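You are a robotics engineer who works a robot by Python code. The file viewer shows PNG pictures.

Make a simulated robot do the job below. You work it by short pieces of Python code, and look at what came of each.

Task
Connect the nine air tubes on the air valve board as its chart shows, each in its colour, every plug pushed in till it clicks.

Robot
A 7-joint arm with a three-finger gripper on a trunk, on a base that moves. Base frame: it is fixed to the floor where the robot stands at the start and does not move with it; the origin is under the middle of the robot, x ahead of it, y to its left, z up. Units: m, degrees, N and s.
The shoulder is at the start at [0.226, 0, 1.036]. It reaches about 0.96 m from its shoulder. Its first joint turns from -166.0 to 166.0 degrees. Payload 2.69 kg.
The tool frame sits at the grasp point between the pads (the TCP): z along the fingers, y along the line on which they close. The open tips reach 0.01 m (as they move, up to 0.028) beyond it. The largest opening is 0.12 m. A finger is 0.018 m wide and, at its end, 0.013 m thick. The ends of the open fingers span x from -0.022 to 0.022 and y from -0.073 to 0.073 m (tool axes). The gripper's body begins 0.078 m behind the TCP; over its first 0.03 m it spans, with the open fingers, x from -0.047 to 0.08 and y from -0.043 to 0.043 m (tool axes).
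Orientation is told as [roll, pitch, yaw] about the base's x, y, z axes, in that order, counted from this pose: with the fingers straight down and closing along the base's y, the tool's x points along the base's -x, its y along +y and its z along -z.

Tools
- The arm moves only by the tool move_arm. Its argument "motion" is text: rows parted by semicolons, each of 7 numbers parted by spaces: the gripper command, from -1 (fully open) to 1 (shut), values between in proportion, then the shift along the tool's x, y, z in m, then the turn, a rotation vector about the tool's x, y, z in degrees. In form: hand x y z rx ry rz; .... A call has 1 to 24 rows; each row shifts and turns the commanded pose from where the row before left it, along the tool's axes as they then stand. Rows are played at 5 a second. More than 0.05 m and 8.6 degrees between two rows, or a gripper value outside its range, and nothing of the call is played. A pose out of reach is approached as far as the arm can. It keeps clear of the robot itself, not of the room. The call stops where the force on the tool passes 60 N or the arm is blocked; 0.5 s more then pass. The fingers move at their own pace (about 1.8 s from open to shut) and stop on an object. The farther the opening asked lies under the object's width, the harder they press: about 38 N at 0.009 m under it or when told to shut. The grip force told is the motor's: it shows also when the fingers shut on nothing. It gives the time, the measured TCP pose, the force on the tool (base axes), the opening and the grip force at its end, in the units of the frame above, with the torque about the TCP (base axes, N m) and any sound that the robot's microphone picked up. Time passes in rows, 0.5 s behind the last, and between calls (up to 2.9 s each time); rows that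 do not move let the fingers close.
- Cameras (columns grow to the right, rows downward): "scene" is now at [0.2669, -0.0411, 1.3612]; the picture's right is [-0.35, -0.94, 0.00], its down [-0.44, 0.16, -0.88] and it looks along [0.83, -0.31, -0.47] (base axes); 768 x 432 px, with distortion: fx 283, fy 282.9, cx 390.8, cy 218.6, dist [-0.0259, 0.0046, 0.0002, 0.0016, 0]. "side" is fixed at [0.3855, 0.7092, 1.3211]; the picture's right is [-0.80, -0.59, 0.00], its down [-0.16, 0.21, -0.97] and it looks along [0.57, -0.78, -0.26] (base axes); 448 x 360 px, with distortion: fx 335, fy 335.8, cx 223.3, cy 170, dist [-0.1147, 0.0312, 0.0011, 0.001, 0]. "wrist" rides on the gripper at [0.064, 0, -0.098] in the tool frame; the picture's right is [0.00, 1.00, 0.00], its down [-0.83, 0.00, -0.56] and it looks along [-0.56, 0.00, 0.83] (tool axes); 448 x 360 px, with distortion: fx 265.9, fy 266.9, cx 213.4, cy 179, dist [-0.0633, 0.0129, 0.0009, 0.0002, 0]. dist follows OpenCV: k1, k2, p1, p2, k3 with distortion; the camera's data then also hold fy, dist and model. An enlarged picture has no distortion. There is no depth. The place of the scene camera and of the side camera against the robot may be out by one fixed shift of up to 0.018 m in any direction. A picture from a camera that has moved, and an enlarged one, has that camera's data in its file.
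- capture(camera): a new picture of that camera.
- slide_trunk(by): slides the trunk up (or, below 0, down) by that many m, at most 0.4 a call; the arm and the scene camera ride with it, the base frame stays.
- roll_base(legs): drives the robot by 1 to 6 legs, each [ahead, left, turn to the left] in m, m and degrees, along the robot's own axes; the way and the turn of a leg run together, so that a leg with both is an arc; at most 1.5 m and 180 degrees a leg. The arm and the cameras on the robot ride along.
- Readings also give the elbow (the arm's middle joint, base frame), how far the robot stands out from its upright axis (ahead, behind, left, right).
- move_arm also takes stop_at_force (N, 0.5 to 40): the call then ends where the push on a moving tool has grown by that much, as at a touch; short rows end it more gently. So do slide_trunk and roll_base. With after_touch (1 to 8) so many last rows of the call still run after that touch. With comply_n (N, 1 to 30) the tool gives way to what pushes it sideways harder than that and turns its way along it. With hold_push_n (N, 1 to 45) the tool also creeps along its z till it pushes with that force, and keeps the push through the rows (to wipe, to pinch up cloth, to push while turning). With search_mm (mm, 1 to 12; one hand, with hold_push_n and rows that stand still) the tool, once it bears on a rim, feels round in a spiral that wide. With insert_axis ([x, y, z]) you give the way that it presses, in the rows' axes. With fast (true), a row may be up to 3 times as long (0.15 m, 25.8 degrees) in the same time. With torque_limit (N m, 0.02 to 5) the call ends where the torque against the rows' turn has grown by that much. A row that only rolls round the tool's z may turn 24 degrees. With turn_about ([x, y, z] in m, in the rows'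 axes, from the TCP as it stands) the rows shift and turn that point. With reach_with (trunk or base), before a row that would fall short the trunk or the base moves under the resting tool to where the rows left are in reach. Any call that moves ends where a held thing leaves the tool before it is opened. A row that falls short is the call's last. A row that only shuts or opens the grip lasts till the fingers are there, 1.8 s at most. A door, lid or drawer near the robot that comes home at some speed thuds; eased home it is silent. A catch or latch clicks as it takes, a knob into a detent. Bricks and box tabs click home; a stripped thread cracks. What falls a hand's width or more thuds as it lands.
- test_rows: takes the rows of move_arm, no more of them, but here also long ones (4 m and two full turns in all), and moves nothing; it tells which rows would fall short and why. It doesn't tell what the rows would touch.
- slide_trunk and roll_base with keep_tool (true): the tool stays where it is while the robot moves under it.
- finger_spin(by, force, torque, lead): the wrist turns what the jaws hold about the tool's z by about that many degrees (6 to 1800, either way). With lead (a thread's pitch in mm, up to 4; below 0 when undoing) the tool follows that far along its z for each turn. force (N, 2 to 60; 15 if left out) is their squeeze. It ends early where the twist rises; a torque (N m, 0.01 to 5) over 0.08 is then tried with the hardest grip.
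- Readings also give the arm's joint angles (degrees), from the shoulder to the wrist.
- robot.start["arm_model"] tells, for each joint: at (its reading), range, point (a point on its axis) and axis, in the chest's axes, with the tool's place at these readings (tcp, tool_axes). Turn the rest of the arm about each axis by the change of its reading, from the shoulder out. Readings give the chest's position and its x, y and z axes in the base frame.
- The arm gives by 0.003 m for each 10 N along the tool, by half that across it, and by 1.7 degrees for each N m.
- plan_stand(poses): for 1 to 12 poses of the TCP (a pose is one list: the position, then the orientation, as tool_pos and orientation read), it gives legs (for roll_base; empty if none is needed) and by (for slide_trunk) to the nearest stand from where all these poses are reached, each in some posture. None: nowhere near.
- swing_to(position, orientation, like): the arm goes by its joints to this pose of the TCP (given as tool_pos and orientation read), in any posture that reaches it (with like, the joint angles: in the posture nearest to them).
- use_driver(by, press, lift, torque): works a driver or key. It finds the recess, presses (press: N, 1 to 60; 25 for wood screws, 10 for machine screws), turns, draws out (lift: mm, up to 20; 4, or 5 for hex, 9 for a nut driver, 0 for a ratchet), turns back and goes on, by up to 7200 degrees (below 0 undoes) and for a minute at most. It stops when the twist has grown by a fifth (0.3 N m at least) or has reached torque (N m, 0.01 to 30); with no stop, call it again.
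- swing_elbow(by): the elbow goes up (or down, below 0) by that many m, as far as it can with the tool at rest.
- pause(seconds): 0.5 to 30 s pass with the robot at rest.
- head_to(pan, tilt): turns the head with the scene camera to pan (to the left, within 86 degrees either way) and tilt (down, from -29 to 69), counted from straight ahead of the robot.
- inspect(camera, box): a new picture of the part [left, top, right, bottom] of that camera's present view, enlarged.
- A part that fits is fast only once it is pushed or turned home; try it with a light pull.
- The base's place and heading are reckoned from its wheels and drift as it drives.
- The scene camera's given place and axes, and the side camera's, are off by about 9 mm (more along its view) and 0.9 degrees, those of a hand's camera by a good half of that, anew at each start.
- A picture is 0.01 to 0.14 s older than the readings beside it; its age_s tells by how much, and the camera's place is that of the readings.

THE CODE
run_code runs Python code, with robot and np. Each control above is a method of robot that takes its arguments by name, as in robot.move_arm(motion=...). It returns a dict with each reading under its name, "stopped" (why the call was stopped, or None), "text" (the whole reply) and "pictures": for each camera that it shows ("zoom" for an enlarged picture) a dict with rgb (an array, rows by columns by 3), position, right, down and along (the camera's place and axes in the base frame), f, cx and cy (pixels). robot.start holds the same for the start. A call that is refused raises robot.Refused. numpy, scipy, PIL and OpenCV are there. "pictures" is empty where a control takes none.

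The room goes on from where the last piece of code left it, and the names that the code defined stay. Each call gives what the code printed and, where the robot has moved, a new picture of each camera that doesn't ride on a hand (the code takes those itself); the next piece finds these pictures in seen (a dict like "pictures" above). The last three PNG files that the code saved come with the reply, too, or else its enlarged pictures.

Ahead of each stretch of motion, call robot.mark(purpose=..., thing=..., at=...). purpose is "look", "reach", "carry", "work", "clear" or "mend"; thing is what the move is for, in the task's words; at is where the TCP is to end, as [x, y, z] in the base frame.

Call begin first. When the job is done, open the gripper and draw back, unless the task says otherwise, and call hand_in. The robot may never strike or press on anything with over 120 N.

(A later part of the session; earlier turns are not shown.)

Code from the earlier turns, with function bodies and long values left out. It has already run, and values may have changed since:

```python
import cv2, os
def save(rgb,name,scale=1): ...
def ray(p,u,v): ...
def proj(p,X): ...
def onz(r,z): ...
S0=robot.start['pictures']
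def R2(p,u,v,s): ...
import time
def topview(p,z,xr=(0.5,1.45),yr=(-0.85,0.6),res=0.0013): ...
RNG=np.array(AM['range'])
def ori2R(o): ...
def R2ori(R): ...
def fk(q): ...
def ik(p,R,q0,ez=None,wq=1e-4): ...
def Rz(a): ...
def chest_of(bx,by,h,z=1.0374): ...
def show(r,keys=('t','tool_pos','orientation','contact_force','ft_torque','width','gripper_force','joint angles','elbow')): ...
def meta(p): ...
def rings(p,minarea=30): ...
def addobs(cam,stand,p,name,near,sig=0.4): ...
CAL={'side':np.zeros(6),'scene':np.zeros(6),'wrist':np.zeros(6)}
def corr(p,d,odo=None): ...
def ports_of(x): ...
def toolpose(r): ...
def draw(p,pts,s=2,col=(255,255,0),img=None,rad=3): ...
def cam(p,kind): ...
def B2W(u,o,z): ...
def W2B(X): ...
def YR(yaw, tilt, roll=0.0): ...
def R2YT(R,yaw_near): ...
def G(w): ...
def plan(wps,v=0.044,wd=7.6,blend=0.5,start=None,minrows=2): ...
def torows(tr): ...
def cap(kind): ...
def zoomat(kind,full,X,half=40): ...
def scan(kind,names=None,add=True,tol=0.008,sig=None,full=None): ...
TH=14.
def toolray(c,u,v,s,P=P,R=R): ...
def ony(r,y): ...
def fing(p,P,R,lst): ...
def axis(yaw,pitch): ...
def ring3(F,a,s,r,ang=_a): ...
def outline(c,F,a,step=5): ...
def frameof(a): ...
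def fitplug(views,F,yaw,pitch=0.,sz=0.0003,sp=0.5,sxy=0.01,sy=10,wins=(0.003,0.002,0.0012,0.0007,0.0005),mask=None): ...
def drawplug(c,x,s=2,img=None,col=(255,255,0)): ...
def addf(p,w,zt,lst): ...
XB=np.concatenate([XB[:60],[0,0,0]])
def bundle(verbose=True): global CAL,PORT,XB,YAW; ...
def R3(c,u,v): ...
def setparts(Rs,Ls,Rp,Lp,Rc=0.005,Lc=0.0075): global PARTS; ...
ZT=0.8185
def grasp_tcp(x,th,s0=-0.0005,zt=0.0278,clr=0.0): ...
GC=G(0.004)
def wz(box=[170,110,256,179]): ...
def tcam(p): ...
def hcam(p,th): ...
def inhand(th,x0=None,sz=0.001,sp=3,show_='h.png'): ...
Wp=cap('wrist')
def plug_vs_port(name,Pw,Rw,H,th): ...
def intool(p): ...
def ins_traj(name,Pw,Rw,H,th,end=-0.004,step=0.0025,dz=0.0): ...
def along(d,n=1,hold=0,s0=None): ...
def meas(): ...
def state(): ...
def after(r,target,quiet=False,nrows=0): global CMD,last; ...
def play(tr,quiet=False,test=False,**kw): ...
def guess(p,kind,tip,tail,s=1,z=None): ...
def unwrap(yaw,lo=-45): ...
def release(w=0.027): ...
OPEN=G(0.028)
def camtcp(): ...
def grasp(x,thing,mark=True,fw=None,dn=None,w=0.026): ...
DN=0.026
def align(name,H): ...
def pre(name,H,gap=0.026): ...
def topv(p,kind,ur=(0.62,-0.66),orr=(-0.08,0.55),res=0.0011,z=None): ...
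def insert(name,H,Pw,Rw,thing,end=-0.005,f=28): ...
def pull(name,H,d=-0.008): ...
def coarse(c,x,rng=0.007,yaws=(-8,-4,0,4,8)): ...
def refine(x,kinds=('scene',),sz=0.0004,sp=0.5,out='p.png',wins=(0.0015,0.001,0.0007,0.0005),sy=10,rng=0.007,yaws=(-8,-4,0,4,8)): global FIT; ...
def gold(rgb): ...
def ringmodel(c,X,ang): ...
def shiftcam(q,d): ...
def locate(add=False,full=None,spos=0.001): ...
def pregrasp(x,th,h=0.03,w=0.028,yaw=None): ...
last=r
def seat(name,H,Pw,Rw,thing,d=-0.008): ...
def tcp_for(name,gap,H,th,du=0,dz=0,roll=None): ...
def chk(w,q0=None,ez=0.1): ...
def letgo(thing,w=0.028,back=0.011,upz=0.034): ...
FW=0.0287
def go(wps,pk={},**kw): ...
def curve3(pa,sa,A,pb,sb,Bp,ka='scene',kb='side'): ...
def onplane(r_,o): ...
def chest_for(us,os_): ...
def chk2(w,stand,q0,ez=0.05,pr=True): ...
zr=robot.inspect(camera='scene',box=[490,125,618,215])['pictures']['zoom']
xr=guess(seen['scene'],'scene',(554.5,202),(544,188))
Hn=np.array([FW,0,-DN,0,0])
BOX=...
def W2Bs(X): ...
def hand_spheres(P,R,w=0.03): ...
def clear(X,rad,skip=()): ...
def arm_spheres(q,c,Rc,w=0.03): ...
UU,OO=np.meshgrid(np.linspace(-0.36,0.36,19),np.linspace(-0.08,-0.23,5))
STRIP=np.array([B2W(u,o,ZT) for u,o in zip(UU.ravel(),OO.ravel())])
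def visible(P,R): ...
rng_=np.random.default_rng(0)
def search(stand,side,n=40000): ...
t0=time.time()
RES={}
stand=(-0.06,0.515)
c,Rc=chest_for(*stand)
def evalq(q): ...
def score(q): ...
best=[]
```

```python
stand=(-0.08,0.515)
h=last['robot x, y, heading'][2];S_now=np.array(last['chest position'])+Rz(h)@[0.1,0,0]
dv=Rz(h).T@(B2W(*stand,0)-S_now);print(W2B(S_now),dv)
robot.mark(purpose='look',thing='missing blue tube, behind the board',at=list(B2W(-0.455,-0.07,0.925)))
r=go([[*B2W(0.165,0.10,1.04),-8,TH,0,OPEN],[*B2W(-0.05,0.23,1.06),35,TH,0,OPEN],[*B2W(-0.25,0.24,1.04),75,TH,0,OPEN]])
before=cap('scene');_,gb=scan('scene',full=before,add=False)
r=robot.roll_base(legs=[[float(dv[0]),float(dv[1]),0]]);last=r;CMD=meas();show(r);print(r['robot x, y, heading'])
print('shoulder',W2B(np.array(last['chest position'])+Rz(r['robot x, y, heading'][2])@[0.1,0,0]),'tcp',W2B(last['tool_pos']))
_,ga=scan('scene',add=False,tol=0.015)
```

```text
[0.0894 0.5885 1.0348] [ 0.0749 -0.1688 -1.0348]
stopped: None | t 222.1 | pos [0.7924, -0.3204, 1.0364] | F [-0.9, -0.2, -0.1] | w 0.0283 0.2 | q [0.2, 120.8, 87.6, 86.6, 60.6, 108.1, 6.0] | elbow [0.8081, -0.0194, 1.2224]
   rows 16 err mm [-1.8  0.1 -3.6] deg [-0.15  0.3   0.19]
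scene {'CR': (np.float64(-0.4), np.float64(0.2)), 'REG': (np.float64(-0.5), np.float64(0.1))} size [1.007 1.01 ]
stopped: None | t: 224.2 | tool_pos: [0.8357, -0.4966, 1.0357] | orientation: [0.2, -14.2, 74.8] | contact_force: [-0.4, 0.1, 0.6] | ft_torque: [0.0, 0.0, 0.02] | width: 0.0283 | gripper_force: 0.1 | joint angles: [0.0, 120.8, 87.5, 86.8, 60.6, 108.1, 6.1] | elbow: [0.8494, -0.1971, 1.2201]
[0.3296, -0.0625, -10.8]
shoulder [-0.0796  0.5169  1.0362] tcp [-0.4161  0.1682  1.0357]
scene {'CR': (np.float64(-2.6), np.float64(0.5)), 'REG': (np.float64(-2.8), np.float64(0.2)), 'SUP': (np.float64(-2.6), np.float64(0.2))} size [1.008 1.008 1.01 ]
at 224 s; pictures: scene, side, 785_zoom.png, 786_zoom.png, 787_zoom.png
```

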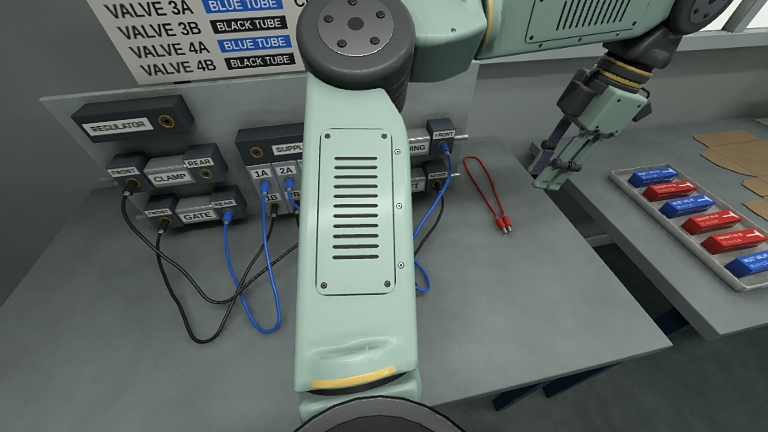

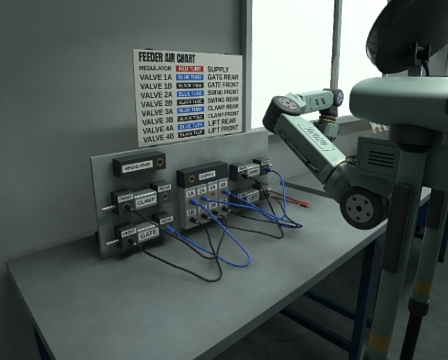

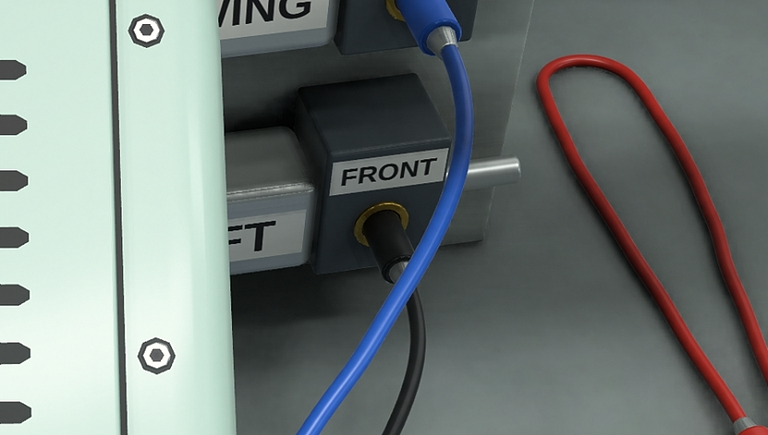

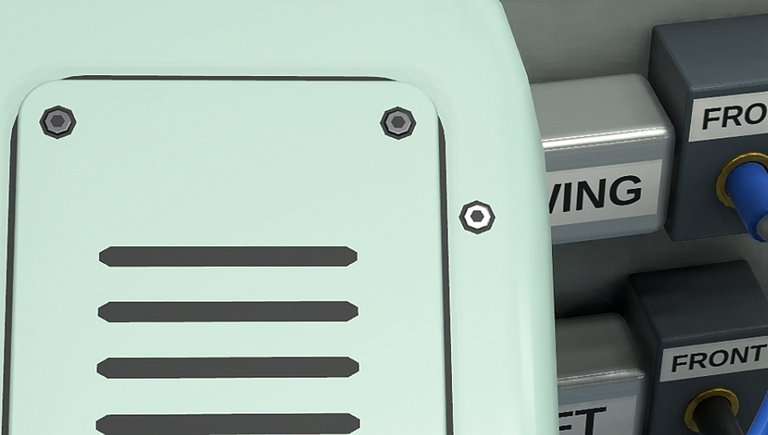

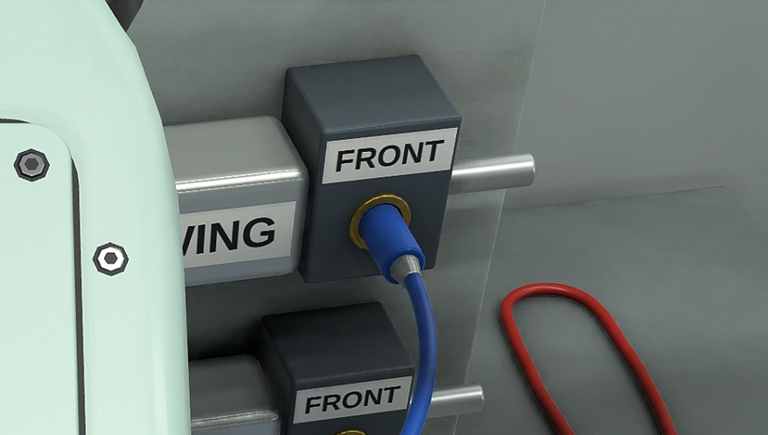

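```python
def shift_world(dxy):
    global PORT
    XB[0]+=dxy[0];XB[1]+=dxy[1];PORT=ports_of(XB)
    Rs=np.stack([S0['side'][k] for k in('right','down','along')],1);CAL['side']=CAL['side'].copy();CAL['side'][:3]+=Rs.T@[dxy[0],dxy[1],0]
shift_world((Rz(YAW)@[0,0.0021,0])[:2])
def pathcheck(wps,ezs=(0.04,0.12),pk={},every=2,skip=('table',),w=0.03):
    tr=plan(wps,**pk);c=np.array(last['chest position']);Rc=Rz(last['robot x, y, heading'][2])
    for ez in ezs:
        q=np.array(last['joint angles']);worst=(9,);
        for i in list(range(1,len(tr),every))+[len(tr)-1]:
            w_=tr[i];q,ep,er,pts=ik(Rc.T@(w_[:3]-c),Rc.T@YR(*w_[3:6]),q,ez=ez)
            cl=clear(*arm_spheres(q,c,Rc,w),skip=skip)
            if cl[0]<worst[0]: worst=(*cl,i,round(ep,4))
        print('  ez',ez,'worst',worst,'end q',np.round(q),'err',round(ep,4))
wps=[[*B2W(-0.46,0.06,0.985),100,10,-8,OPEN],[*B2W(-0.46,-0.07,0.925),113,6,-17,OPEN]]
pathcheck(wps,ezs=(0.0,0.07,0.16))
print(robot.test_rows(motion='; '.join(torows(plan(wps))))['text'])
```

```text
ez 0.0 worst (0.050607805639434025, 'board', 0, 7, np.float64(0.0)) end q [ 25.  87.  47.  37. 148. 115.  10.] err 0.0
  ez 0.07 worst (0.05060627766341237, 'board', 0, 7, np.float64(0.0)) end q [ 20. 102.  96.  37.  95. 101.   2.] err 0.0
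  ez 0.16 worst (0.05060353806264907, 'board', 0, 7, np.float64(0.0)) end q [ 28. 115. 147.  37.  48.  87.   7.] err 0.0001
every row is in reach
at 224 s; pictures: scene, side
```

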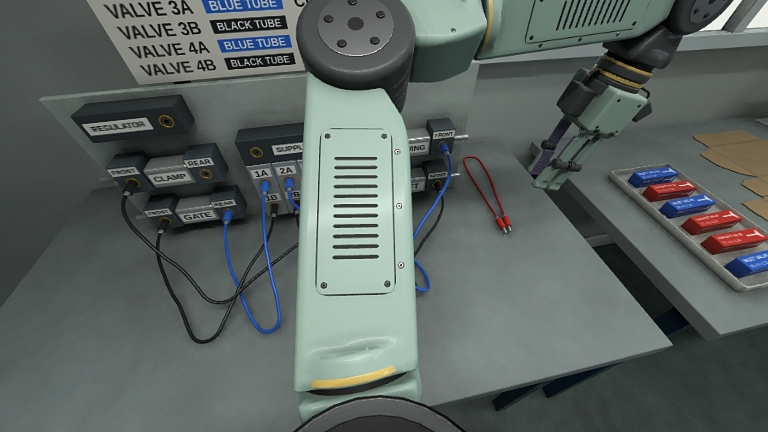

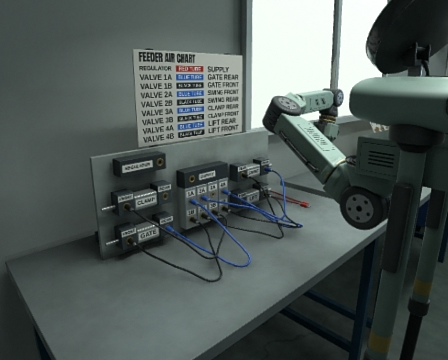

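```python
r=go(wps,pk=dict(v=0.035))
Wk=cap('wrist');save(np.clip((Wk['rgb'][::-1,::-1]/255.)**0.7*255,0,255),'a.png',2.5)
```

```text
stopped: None | t 227.2 | pos [1.0637, -0.5797, 0.9264] | F [0.7, -0.1, -0.2] | w 0.0283 0.0 | q [20.8, 105.9, 109.3, 36.4, 82.4, 97.5, 1.9] | elbow [0.8329, -0.3143, 1.1245]
   rows 10 err mm [ 0.8 -0.   1.4] deg [0.03 0.06 0.09]
at 227 s; pictures: scene, side, a.png
```

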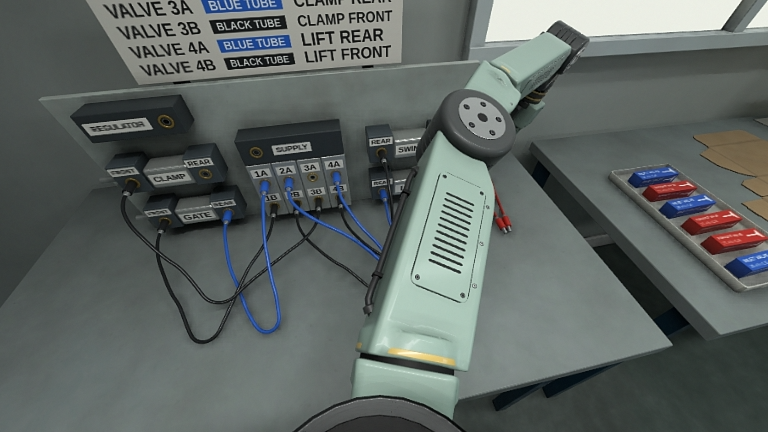

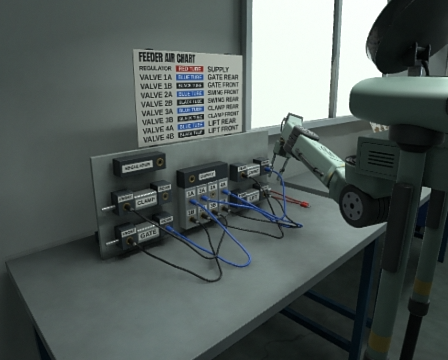

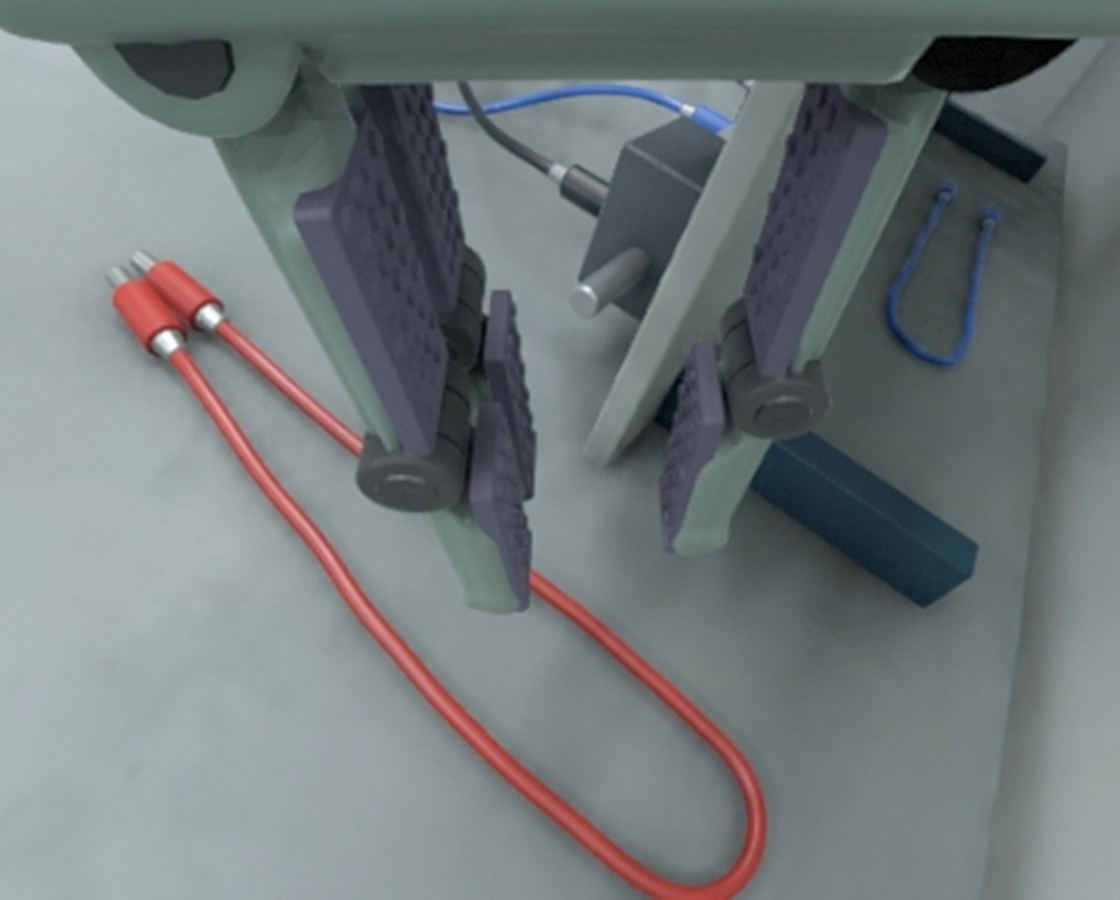

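```python
zk1=robot.inspect(camera='wrist',box=[0,205,130,325])['pictures']['zoom']
zk2=robot.inspect(camera='wrist',box=[0,100,230,285])['pictures']['zoom']
def br(rgb,g=0.6): return np.clip((rgb/255.)**g*255,0,255)
save(br(zk1['rgb']),'a.png',2.5);save(br(zk2['rgb']),'b.png',2.5)
ck=cam(Wk,'wrist')
def fl(u,v): return (1120-u)/2.5-0.5,(900-v)/2.5-0.5
for nm,uv,z in (('U tip',(950,361),0.003),('plug a',(946,193),0.0075),('plug b',(988,218),0.0075),('leg a',(892,305),0.003),('leg b',(970,320),0.003),('foot rear near bottom',(925,606),0),('foot rear near top',(970,573),0.03),('foot rear far top',(977,545),0.03),('far foot bottom',(1028,182),0),('table back',(1020,650),0),('table back',(1060,200),0),('board corner',(603,467),0)):
    print(nm,np.round(W2B(onz(ray(ck,*fl(*uv)),ZT+z)),3))
```

```text
U tip [-0.142 -0.172  0.822]
plug a [ 0.112 -0.122  0.826]
plug b [ 0.112 -0.164  0.826]
leg a [-0.12  -0.126  0.822]
leg b [-0.076 -0.176  0.822]
foot rear near bottom [-0.329 -0.195  0.818]
foot rear near top [-0.333 -0.193  0.848]
foot rear far top [-0.316 -0.193  0.848]
far foot bottom [ 0.314 -0.195  0.818]
table back [-0.318 -0.24   0.818]
table back [ 0.318 -0.234  0.818]
board corner [-0.37  -0.056  0.818]
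at 227 s; pictures: a.png, b.png
```

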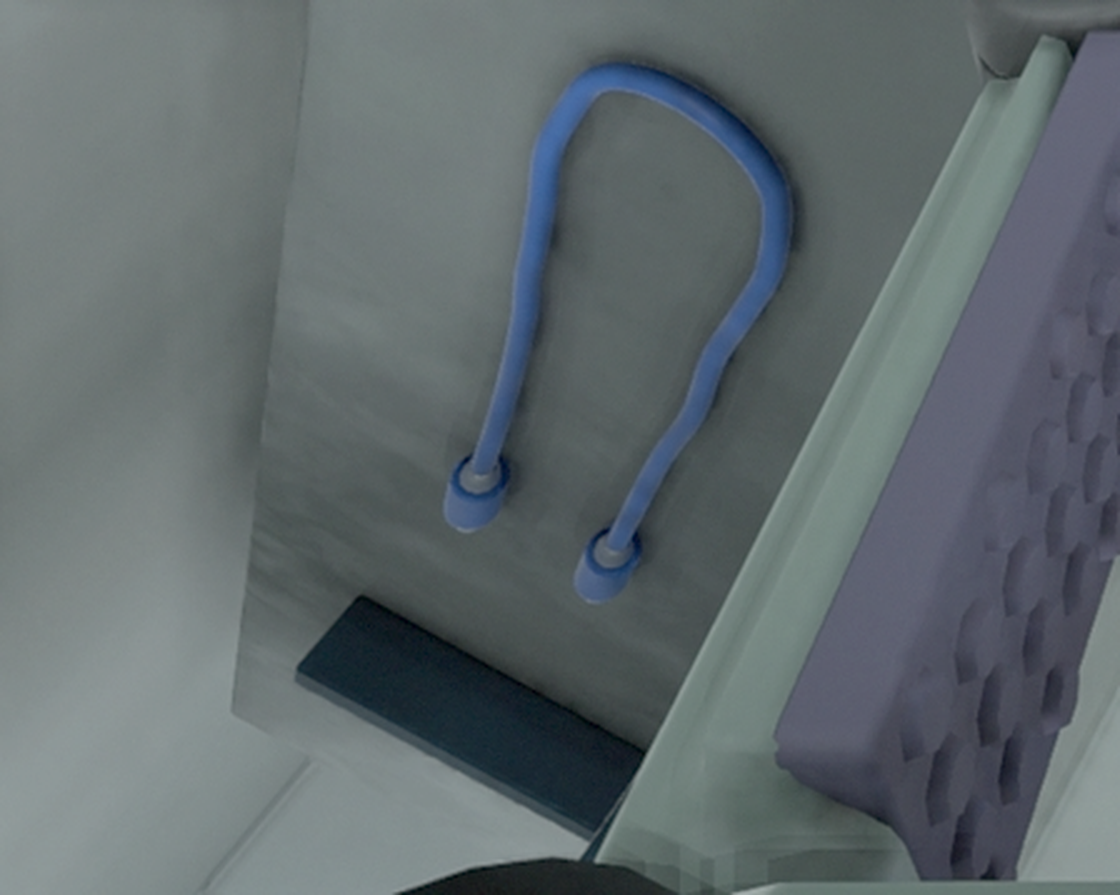

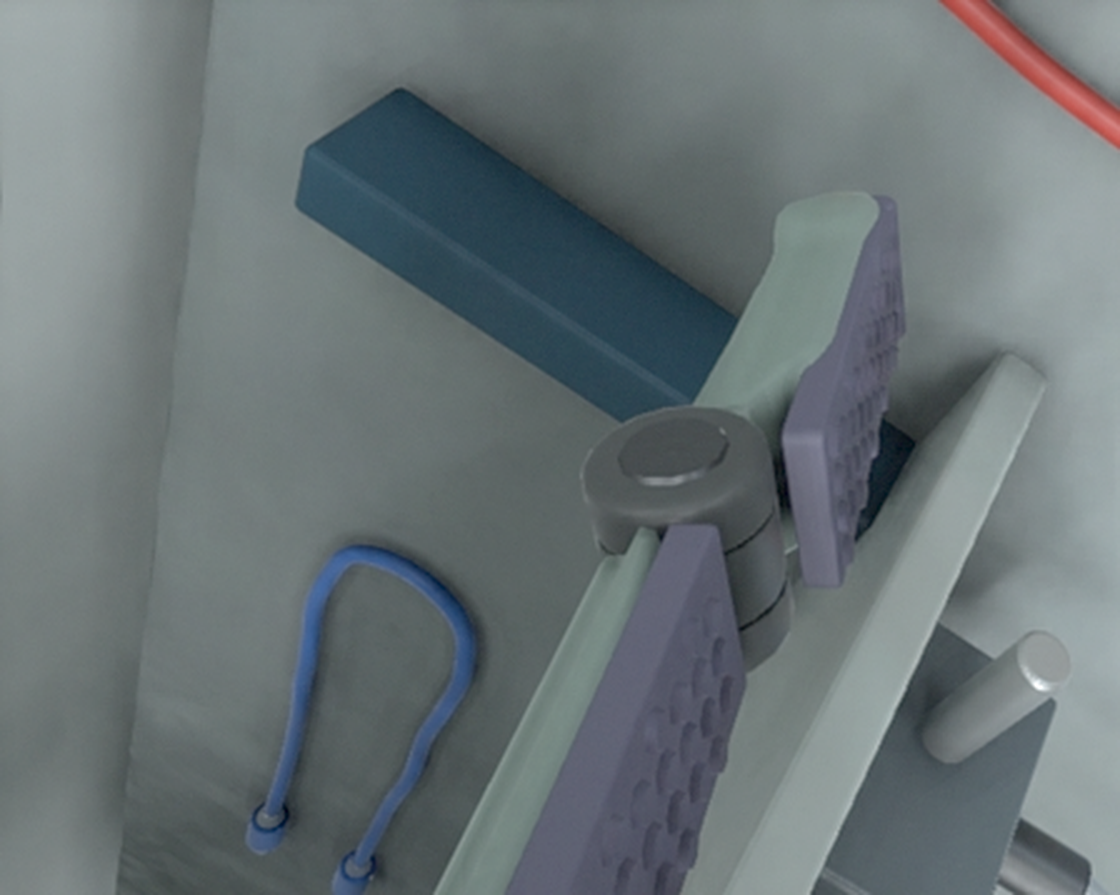

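```python
xl=guess(zr,'scene',(570,547),(493,452),1.5);xr_=guess(zr,'scene',(596,536),(538,438),1.5)
sh=Rz(YAW)@[0,0.0021,0];xl[:3]+=sh;xr_[:3]+=sh
xl=refine(xl,('wrist','scene'),out='p0.png',rng=0.004);xr_=refine(xr_,('wrist','scene'),out='p1.png',rng=0.004)
al=axis(xl[3],0);ll=Rz(xl[3])@[0,1,0]
cz=cam(zr,'scene')
for nm,L in (('left',[(493,450),(470,425),(440,398),(410,365),(380,330),(340,288),(300,243)]),('right',[(538,437),(515,405),(490,368),(465,330),(443,290),(430,255),(400,212)])):
    print(nm,[tuple(np.round([(onz(R2(cz,*uv,1.5),ZT+0.005)+sh-xl[:3])@v*1000 for v in(al,ll)]).astype(int)) for uv in L])
print(np.round([(xr_[:3]-xl[:3])@v*1000 for v in(al,ll)],1))
```

```text
plug [  0.8801  -0.516    0.8254 168.055    0.098 ] board(u,o) [-0.4295  0.1211] {'inl': 0.82, 'found': [np.float64(0.95), np.float64(0.94)], 'med': 0.09, 'ok': True} moved mm [-0.3 -3.3 -0.6]
  plug [  0.8808  -0.5303   0.8256 158.591   -0.0064] board(u,o) [-0.4434  0.1179] {'inl': 0.82, 'found': [np.float64(0.96), np.float64(0.69)], 'med': 0.103, 'ok': False} moved mm [-0.7 -2.4 -0.4]
left [(np.int64(-40), np.int64(0)), (np.int64(-54), np.int64(-1)), (np.int64(-71), np.int64(-4)), (np.int64(-91), np.int64(-5)), (np.int64(-113), np.int64(-6)), (np.int64(-142), np.int64(-8)), (np.int64(-173), np.int64(-9))]
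right [(np.int64(-44), np.int64(20)), (np.int64(-62), np.int64(22)), (np.int64(-84), np.int64(24)), (np.int64(-108), np.int64(27)), (np.int64(-133), np.int64(32)), (np.int64(-156), np.int64(39)), (np.int64(-187), np.int64(42))]
[-3.6 13.8]
at 227 s; pictures: p0.png, p1.png
```

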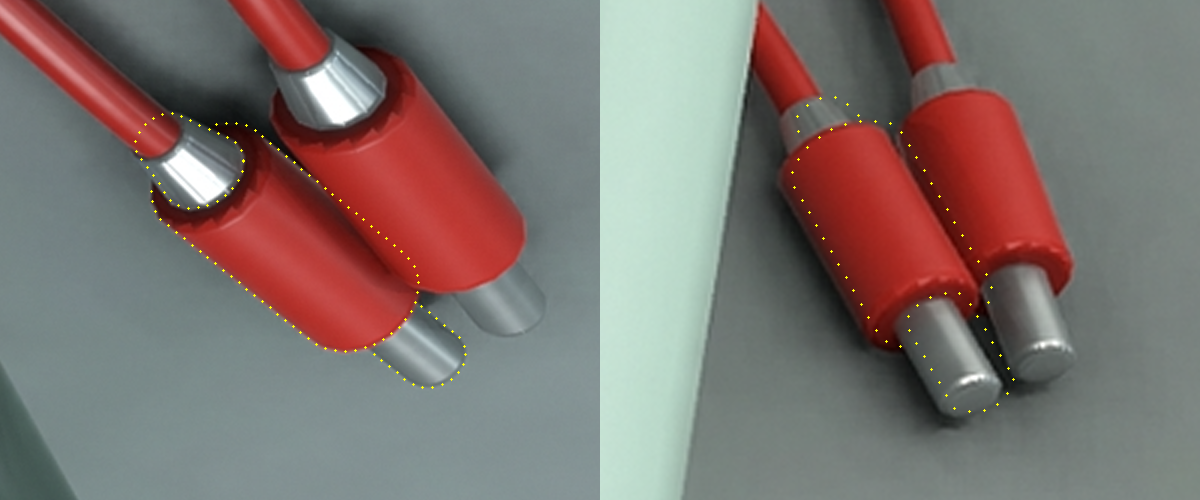

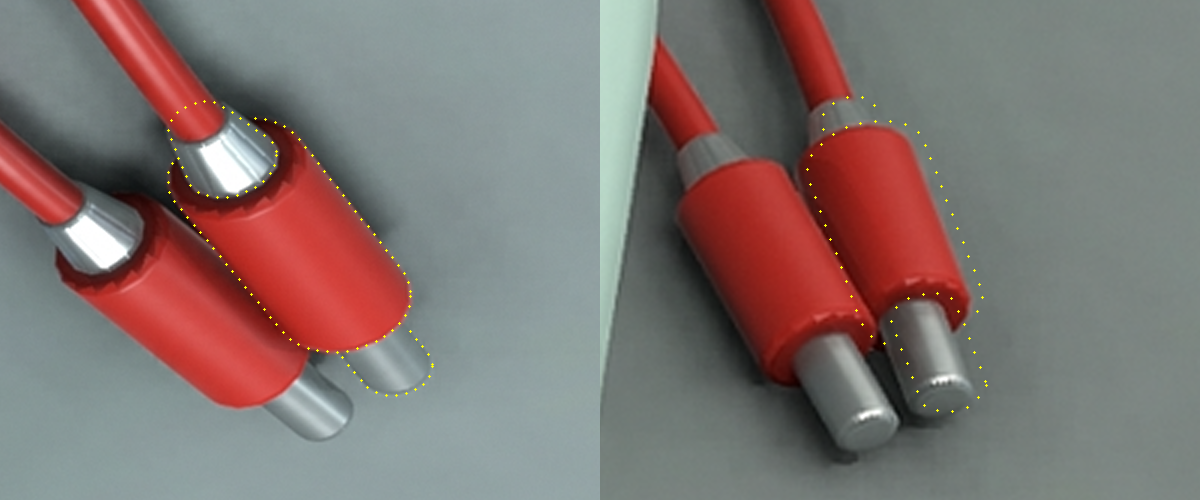

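```python
def sep_pose(x,s,l_out,w,h,tilt=8,roll=-10):
    """the two fingers' outer face at l_out, their middle at s, their lowest corner h over the table"""
    R=YR(x[3],tilt,roll);zt=0.0290
    mid=R@np.array([0,w/2+0.013,zt]);low=min((R@np.array([xx,yy,zt]))[2] for xx in(-.022,.022) for yy in(w/2,w/2+0.011))
    P=x[:3]+axis(x[3],0)*s+Rz(x[3])@[0,l_out,0]-mid;P[2]=ZT+h-low
    return np.array([*P,x[3],tilt,roll,G(w)])
xl[4]=0
A=sep_pose(xl,-0.09,0.017,0.02,0.025)
wps=[[*B2W(-0.46,0.0,0.92),140,7,-14,OPEN],A]
pathcheck(wps+[sep_pose(xl,-0.09,0.017,0.02,0.0)],ezs=(0.03,0.1),every=1)
robot.mark(purpose='mend',thing='red tube, plugs lying against each other',at=list(sep_pose(xl,-0.09,0.017,0.02,0.0)[:3]))
r=go(wps,pk=dict(v=0.03))
xl=refine(xl,('wrist',),out='p0.png',rng=0.004,sz=0.001);xl[4]=0
z=wz([140,60,300,260]);c=cam(z,'wrist')
s0=camtcp();B=sep_pose(xl,-0.09,0.017,0.02,0.0);Rb=YR(*B[3:6])
pts=[B[:3]+Rb@np.array([xx,yy,0.029]) for xx in np.linspace(-.022,.022,9) for yy in(0.01,0.023)]+[B[:3]+Rb@np.array([xx,yy,0.029]) for xx in np.linspace(-.009,.009,4) for yy in(-0.01,-0.023)]
save(draw(c,pts,s=2.5),'a.png')
```

```text
ez 0.03 worst (0.018928786537914084, 'cylR', 32, 10, np.float64(0.0)) end q [  5.  95.  90.  62.  82. 105. -67.] err 0.0
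  ez 0.1 worst (0.023294563704209313, 'cylR', 14, 10, np.float64(0.0)) end q [  8. 108. 114.  62.  60.  91. -63.] err 0.0
stopped: None | t 229.6 | pos [0.9722, -0.5353, 0.8784] | F [-0.5, -0.6, -0.4] | w 0.0203 0.0 | q [6.6, 105.2, 103.7, 61.3, 67.3, 98.3, -65.0] | elbow [0.8712, -0.2418, 1.1201]
   rows 10 err mm [-0.  -0.5 -0. ] deg [ 0.18 -0.18 -0.01]
  plug [  0.8819  -0.5163   0.8251 167.8587  -0.1075] board(u,o) [-0.4294  0.1193] {'inl': 0.89, 'found': [np.float64(0.96)], 'med': 0.068, 'ok': True} moved mm [ 1.8 -0.3 -0.3]
at 230 s; pictures: scene, side, p0.png, a.png
```

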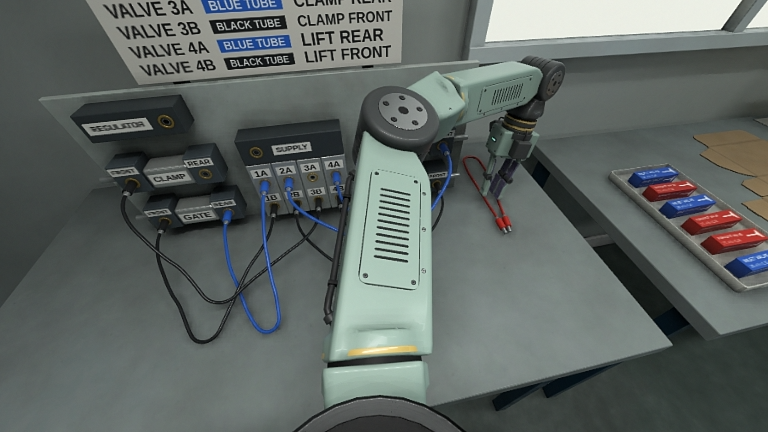

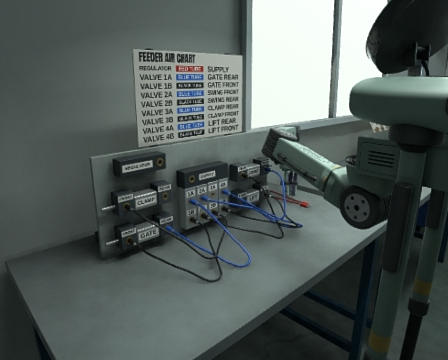

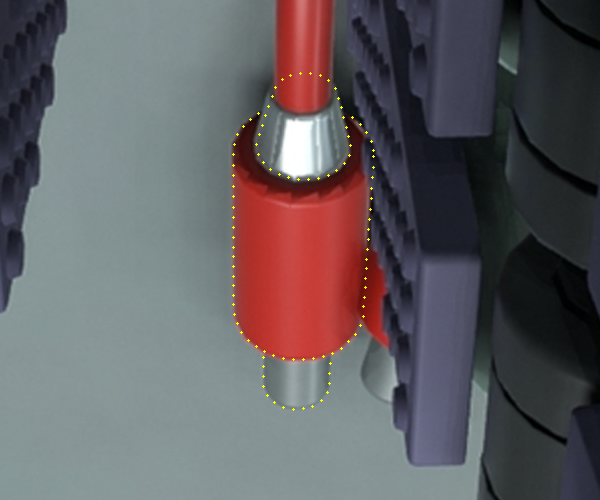

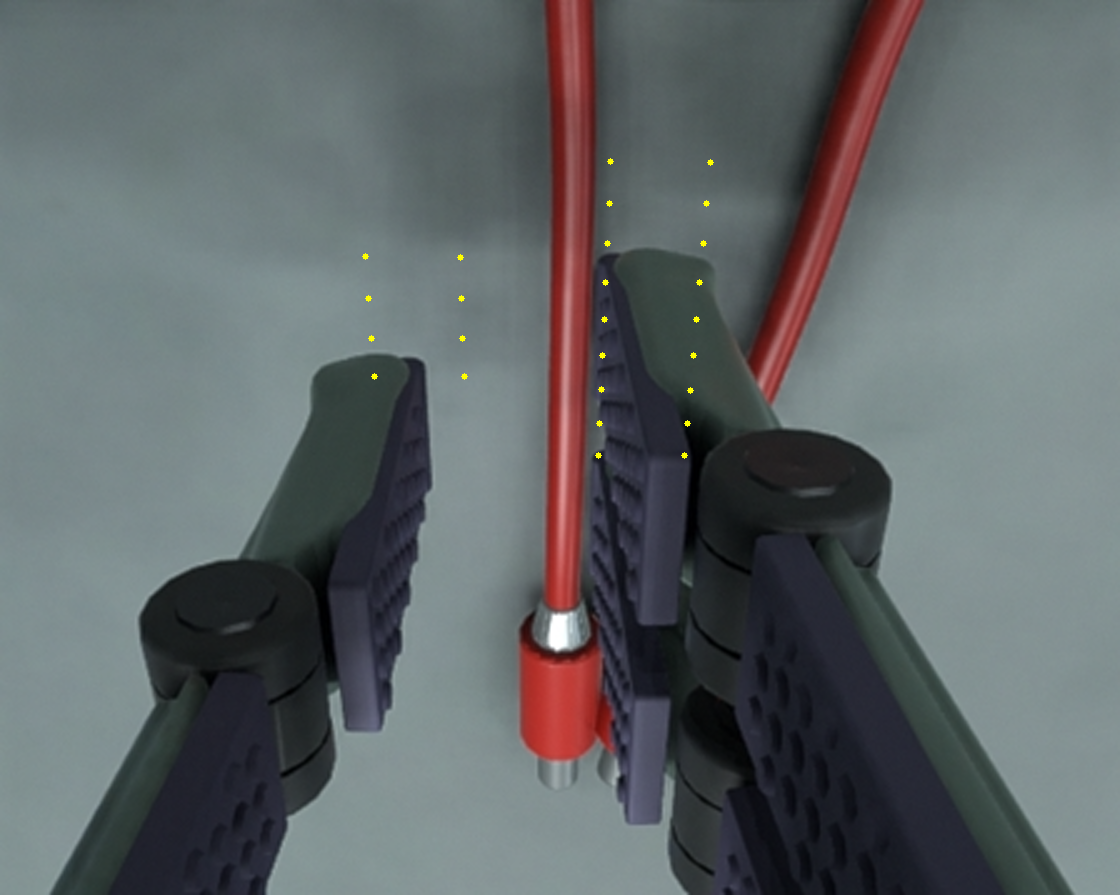

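```python
s0=camtcp()
B=sep_pose(xl,-0.09,0.019,0.02,0.0003);C=sep_pose(xl,-0.085,0.048,0.052,0.0003);D=sep_pose(xl,-0.06,0.052,0.054,0.0003)
E0=sep_pose(xl,-0.05,0.04,0.042,0.02)
pg=np.array(pregrasp(xl,TH,w=0.026))
t1=plan([B],start=s0,v=0.012);t2=plan([C],start=B,v=0.005,minrows=5);t3=plan([D],start=C,v=0.012);t4=plan([E0,pg],start=D,v=0.018,wd=5)
tr=np.vstack([t1,B,t2[1:],t3[1:],t4[1:]]);print(len(tr))
r=play(tr,test=True)
x=refine(xl,('wrist',),sz=0.001,sp=0.5,rng=0.009)
save(cap('wrist')['rgb'],'a.png',2)
```

```text
19
stopped: None | t 234.1 | pos [0.9089, -0.5187, 0.8829] | F [0.2, -0.2, 0.6] | w 0.0265 0.0 | q [-4.5, 105.6, 97.5, 79.9, 60.1, 89.9, -71.4] | elbow [0.8921, -0.1795, 1.1255]
   rows 18 err mm [-1.   3.6  1.8] deg [-0.34 -0.3   0.1 ]
  plug [  0.8728  -0.5136   0.8252 167.8405   0.0202] board(u,o) [-0.4284  0.1287] {'inl': 0.95, 'found': [np.float64(0.97)], 'med': 0.068, 'ok': True} moved mm [-9.1  2.7  0.1]
at 234 s; pictures: scene, side, p.png, a.png
```

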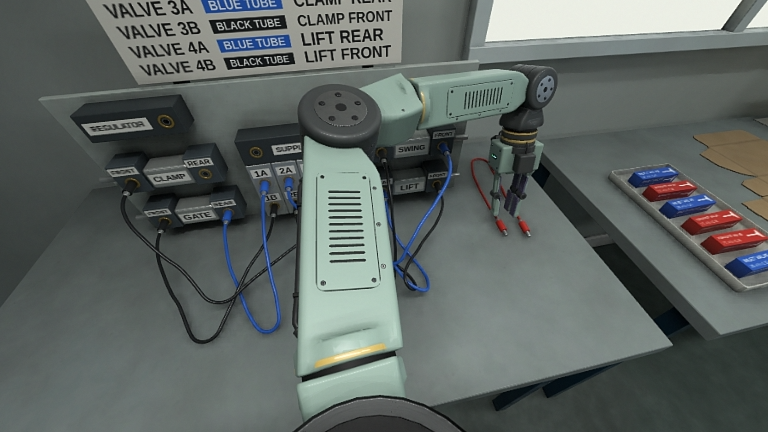

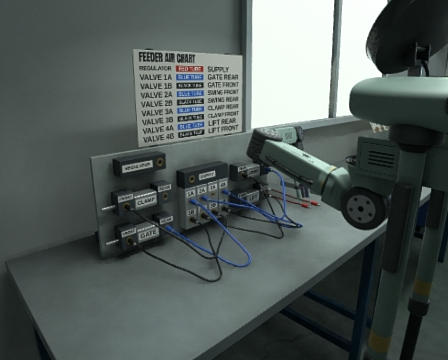

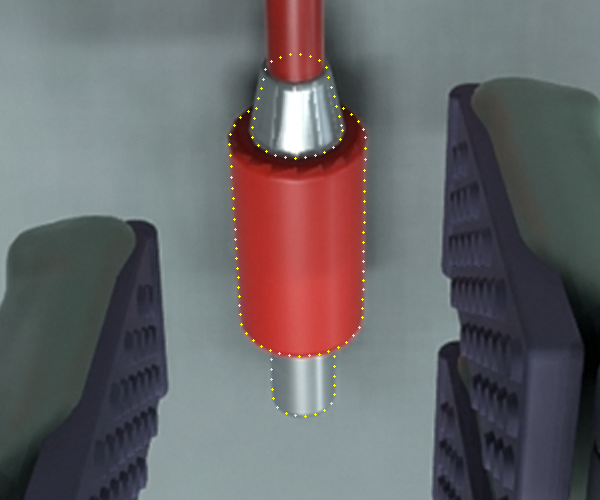

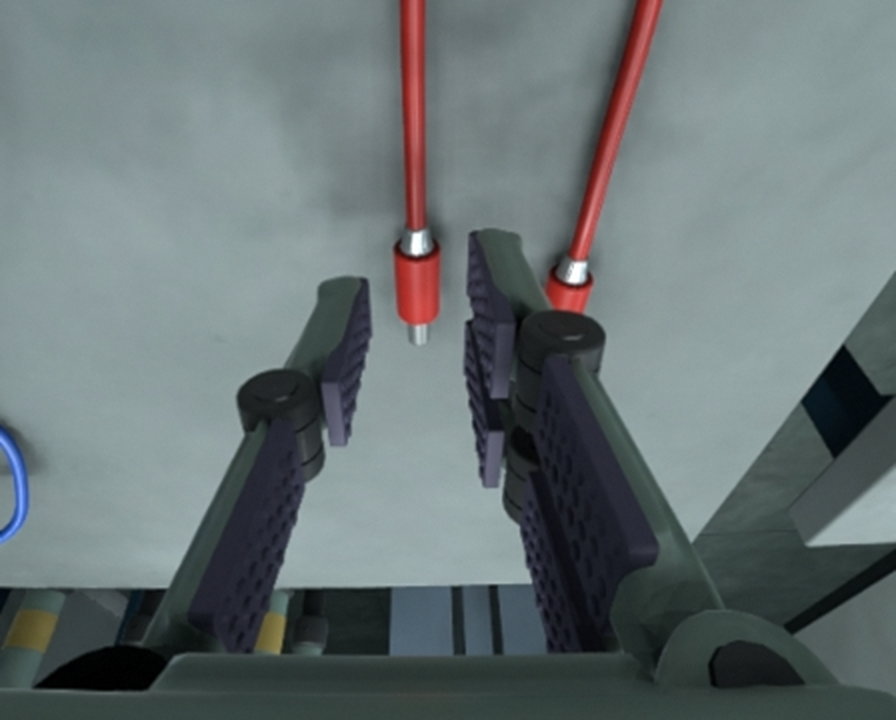

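```python
x[4]=0
H=grasp(x,'red tube, first plug',w=0.026)
assert 0.0125<last['width']<0.016
robot.mark(purpose='carry',thing='red tube plug to SUPPLY',at=list(pre('SUP',H,0)[:3]))
s0=state()
wps=[[*(s0[:3]+[-0.01,0.0,0.07]),s0[3]-6,TH,0,GC],[*B2W(-0.425,0.17,1.03),130,TH,0,GC],[*B2W(-0.24,0.215,1.09),62,TH,0,GC]]
pathcheck(wps,ezs=(0.12,))
r=go(wps,pk=dict(v=0.032,wd=7.6))
save(cap('wrist')['rgb'],'a.png',2)
```

```text
cam-implied minus cmd mm [-0.7 -3.3  0.9]
stopped: None | t 236.2 | pos [0.8992, -0.5191, 0.852] | F [-0.1, -2.9, 5.2] | w 0.014 32.7 | q [-5.0, 103.4, 99.0, 82.5, 61.8, 86.6, -72.4] | elbow [0.9001, -0.1721, 1.1158]
   > mean force: [-0.31, -1.35, 6.2]
   rows 6 err mm [-1.6  0.5  0.8] deg [-0.4   0.    0.58]
  in hand [ 0.0277 -0.0002 -0.0262 -0.1163 -0.3719] {'inl': 0.86, 'found': [np.float64(0.66)], 'med': 0.087}
  ez 0.12 worst (0.04020680214531945, 'cylR', 22, 1, np.float64(0.0)) end q [-33. 119.  61. 114.  55. 115.  16.] err 0.0001
stopped: None | t 240.0 | pos [0.823, -0.3096, 1.0885] | F [-0.2, 0.3, 0.1] | w 0.0146 32.8 | q [-33.2, 118.4, 60.4, 113.9, 55.1, 115.1, 16.0] | elbow [0.8469, -0.0129, 1.2243]
   rows 17 err mm [ 2.   3.4 -1.5] deg [ 0.05 -0.2   0.19]
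at 240 s; pictures: scene, side, h.png, a.png
```

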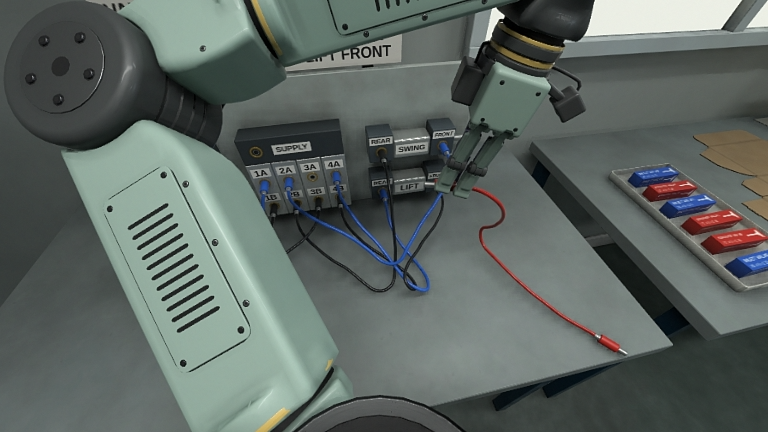

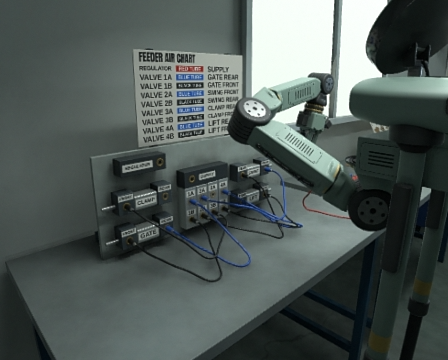

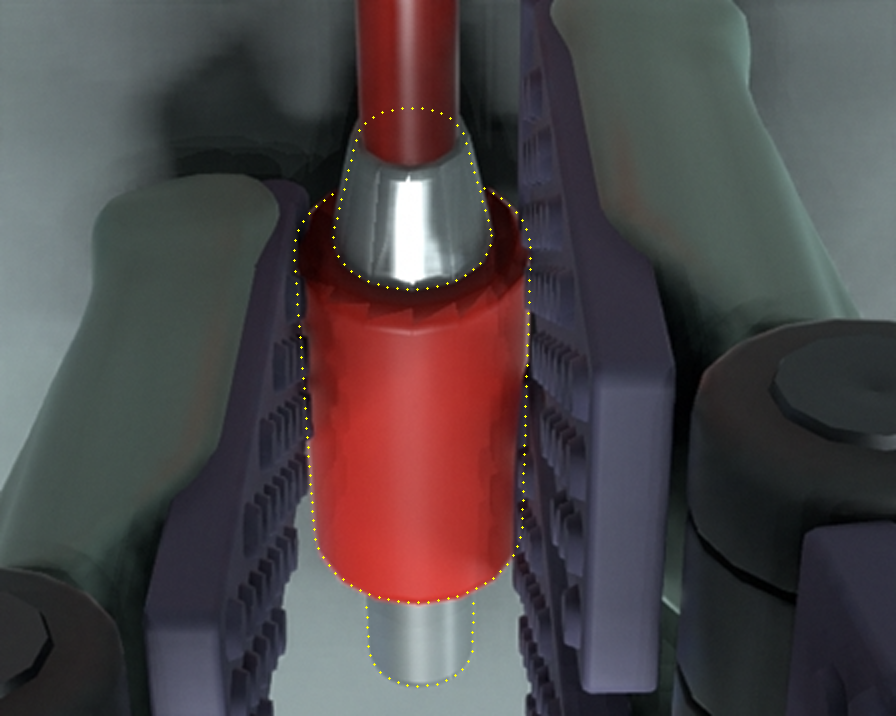

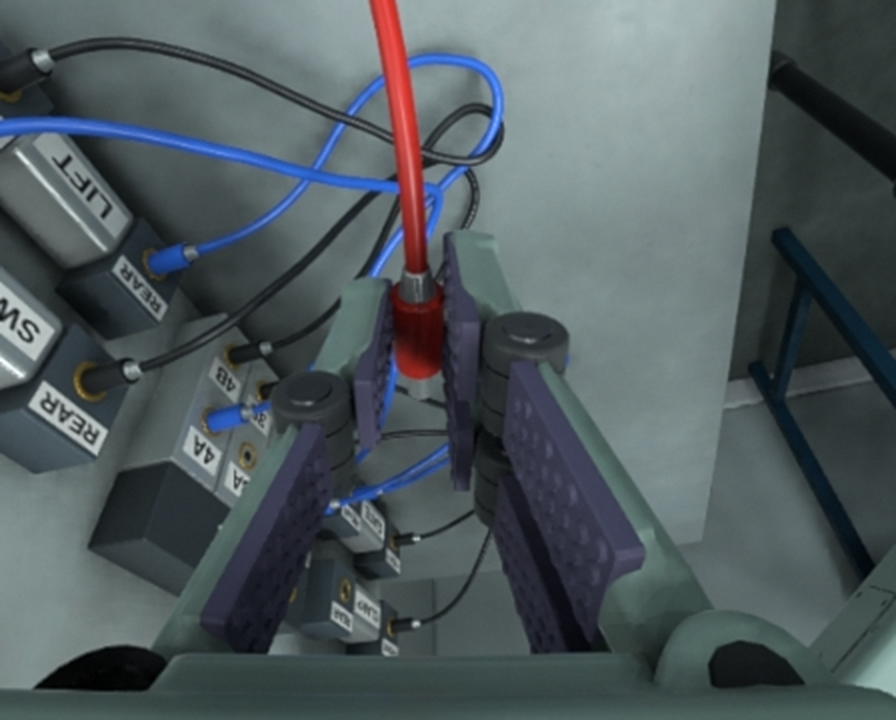

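```python
wps=[[*B2W(-0.08,0.265,1.03),55,TH,0,GC],[*B2W(0.16,0.27,1.02),35,TH,0,GC],[*B2W(0.075,0.125,1.043),-2,TH,0,GC],pre('SUP',H)]
pathcheck(wps,ezs=(0.12,))
r=go(wps,pk=dict(v=0.032,wd=7.6))
def align(name,H,spos=0.001):
    Hn,inf,z=inhand(TH,H);print('  in hand',Hn,inf)
    Pw,Rw=locate(spos=spos);o=plug_vs_port(name,Pw,Rw,Hn,TH)
    full=cap('wrist');z=wz([150,110,276,235]);c=cam(z,'wrist')
    ct=corr(intool(z),CAL['wrist']);c['position']=Pw+Rw@ct['position']
    for k in('right','down','along'): c[k]=Rw@ct[k]
    im=draw(c,list(ring3(PORT[name],axis(YAW,0),0,0.011)[::3]),rad=1,col=(0,255,255));im=drawplug(hcam(z,TH),Hn,img=im)
    save(np.hstack([cv2.resize(full['rgb'].astype(np.uint8),(int(448*im.shape[0]/360),im.shape[0]),interpolation=cv2.INTER_CUBIC),im[:,200:700]]),'h.png')
    return Hn,Pw,Rw
H,Pw,Rw=align('SUP',H,spos=0.002)
```

```text
ez 0.12 worst (0.02297385652479331, 'man', 0, 17, np.float64(0.0)) end q [-77. 107.  67. 106.  74.  95. 145.] err 0.0
stopped: None | t 245.4 | pos [1.036, -0.0449, 1.0425] | F [0.0, 0.2, -0.4] | w 0.0146 32.7 | q [-75.8, 105.4, 66.0, 105.7, 75.9, 96.6, 144.5] | elbow [0.7259, 0.1926, 1.1475]
   rows 21 err mm [ 2.7 -3.6 -0.1] deg [-0.12 -0.2  -0.1 ]
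  in hand [ 0.0279  0.0001 -0.0262  0.445  -0.0468] {'inl': 0.93, 'found': [np.float64(0.68)], 'med': 0.065}
  rings {'GF': 44, 'GR': 44, 'CR': 60, 'REG': 34, 'SUP': 40, '2A': 40, '3A': 60, '4A': 44, '1B': 17, '2B': 44, '3B': 44, '4B': 44} cam corr mm [-0.5  1.   0.2] deg [ 0.05 -0.2  -0.14] med res mm 0.089 | true-read mm [-1.6  3.1 -0. ]
  SUP: front (u,o,z) mm [-0.1 24.7 -0.2] tip [ 0.1 10.7 -0.2] yaw,pitch off [ 0.7 -0.1]
at 247 s; pictures: scene, side, h.png
```

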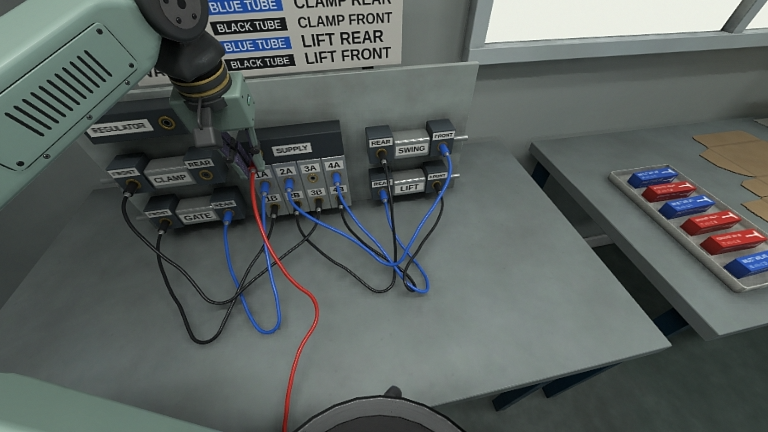

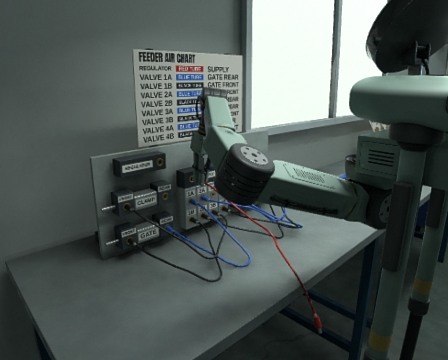

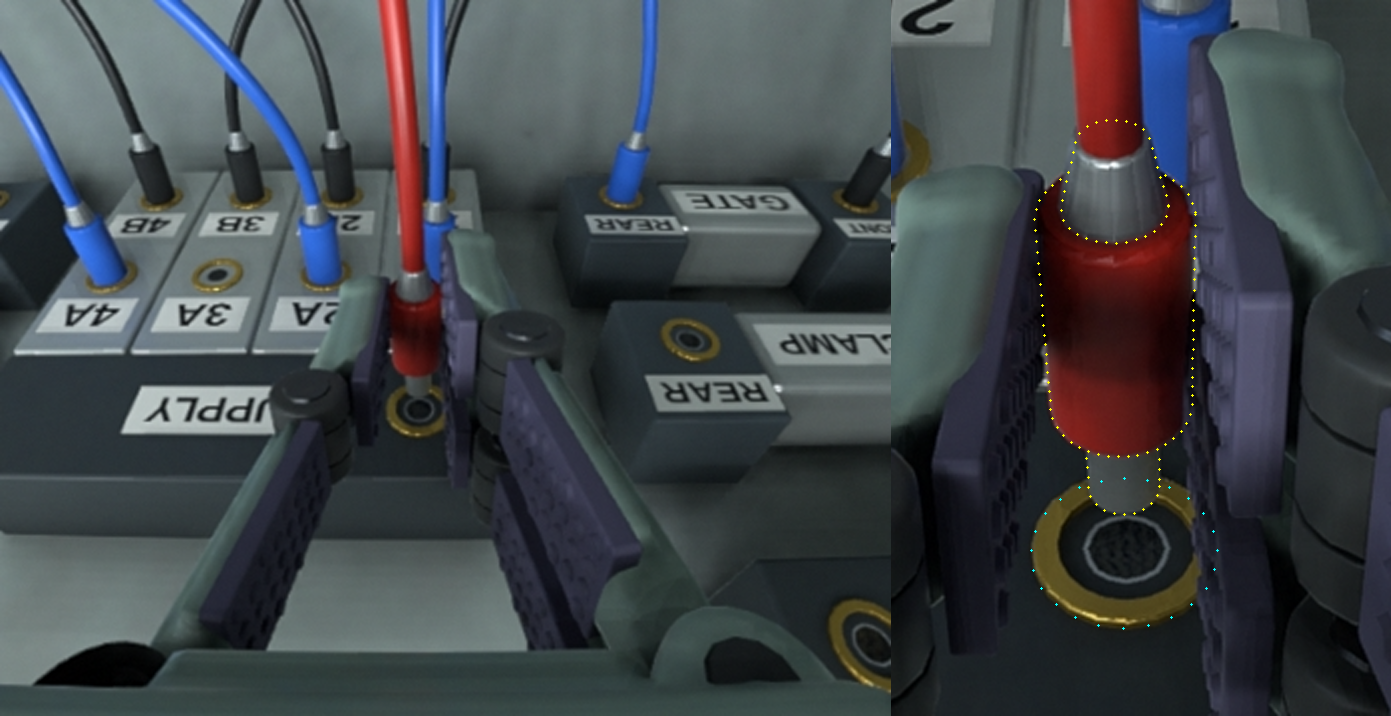

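```python
import inspect as _i
print(state())
print({k:last[k] for k in last if k not in ('pictures','text')})
ps=cap('scene'); pd=cap('side'); pw=cap('wrist')
save(ps['rgb'],'a.png',2); save(pd['rgb'],'b.png',2); save(pw['rgb'],'c.png',2)
```

```text
[  1.036   -0.0449   1.0425 -10.1239  13.8     -0.0971   0.9333]
{'stopped': None, 't': 245.4, 'tool_pos': [1.036, -0.0449, 1.0425], 'orientation': [-0.1, -13.8, -10.1], 'contact_force': [0.0, 0.2, -0.4], 'ft_torque': [-0.01, 0.02, 0.0], 'width': 0.0146, 'gripper_force': 32.7, 'joint angles': [-75.8, 105.4, 66.0, 105.7, 75.9, 96.6, 144.5], 'elbow': [0.7259, 0.1926, 1.1475], "joints allow a turn about the tool's z of": [30.0, -90.0], 'trunk travel left (down, up)': [-0.613, 0.0], 'robot x, y, heading': [0.3297, -0.0629, -10.8], 'stands out': [0.716, 0.306, 0.396, 0.306], 'chest position': [0.455, -0.0856, 1.0389], 'chest axes': [[0.9826, -0.1857, 0.0], [0.1857, 0.9826, -0.0001], [0.0, 0.0001, 1.0]], 'head pan, tilt': [-11.9, 47.0]}
at 247 s; pictures: a.png, b.png, c.png
```

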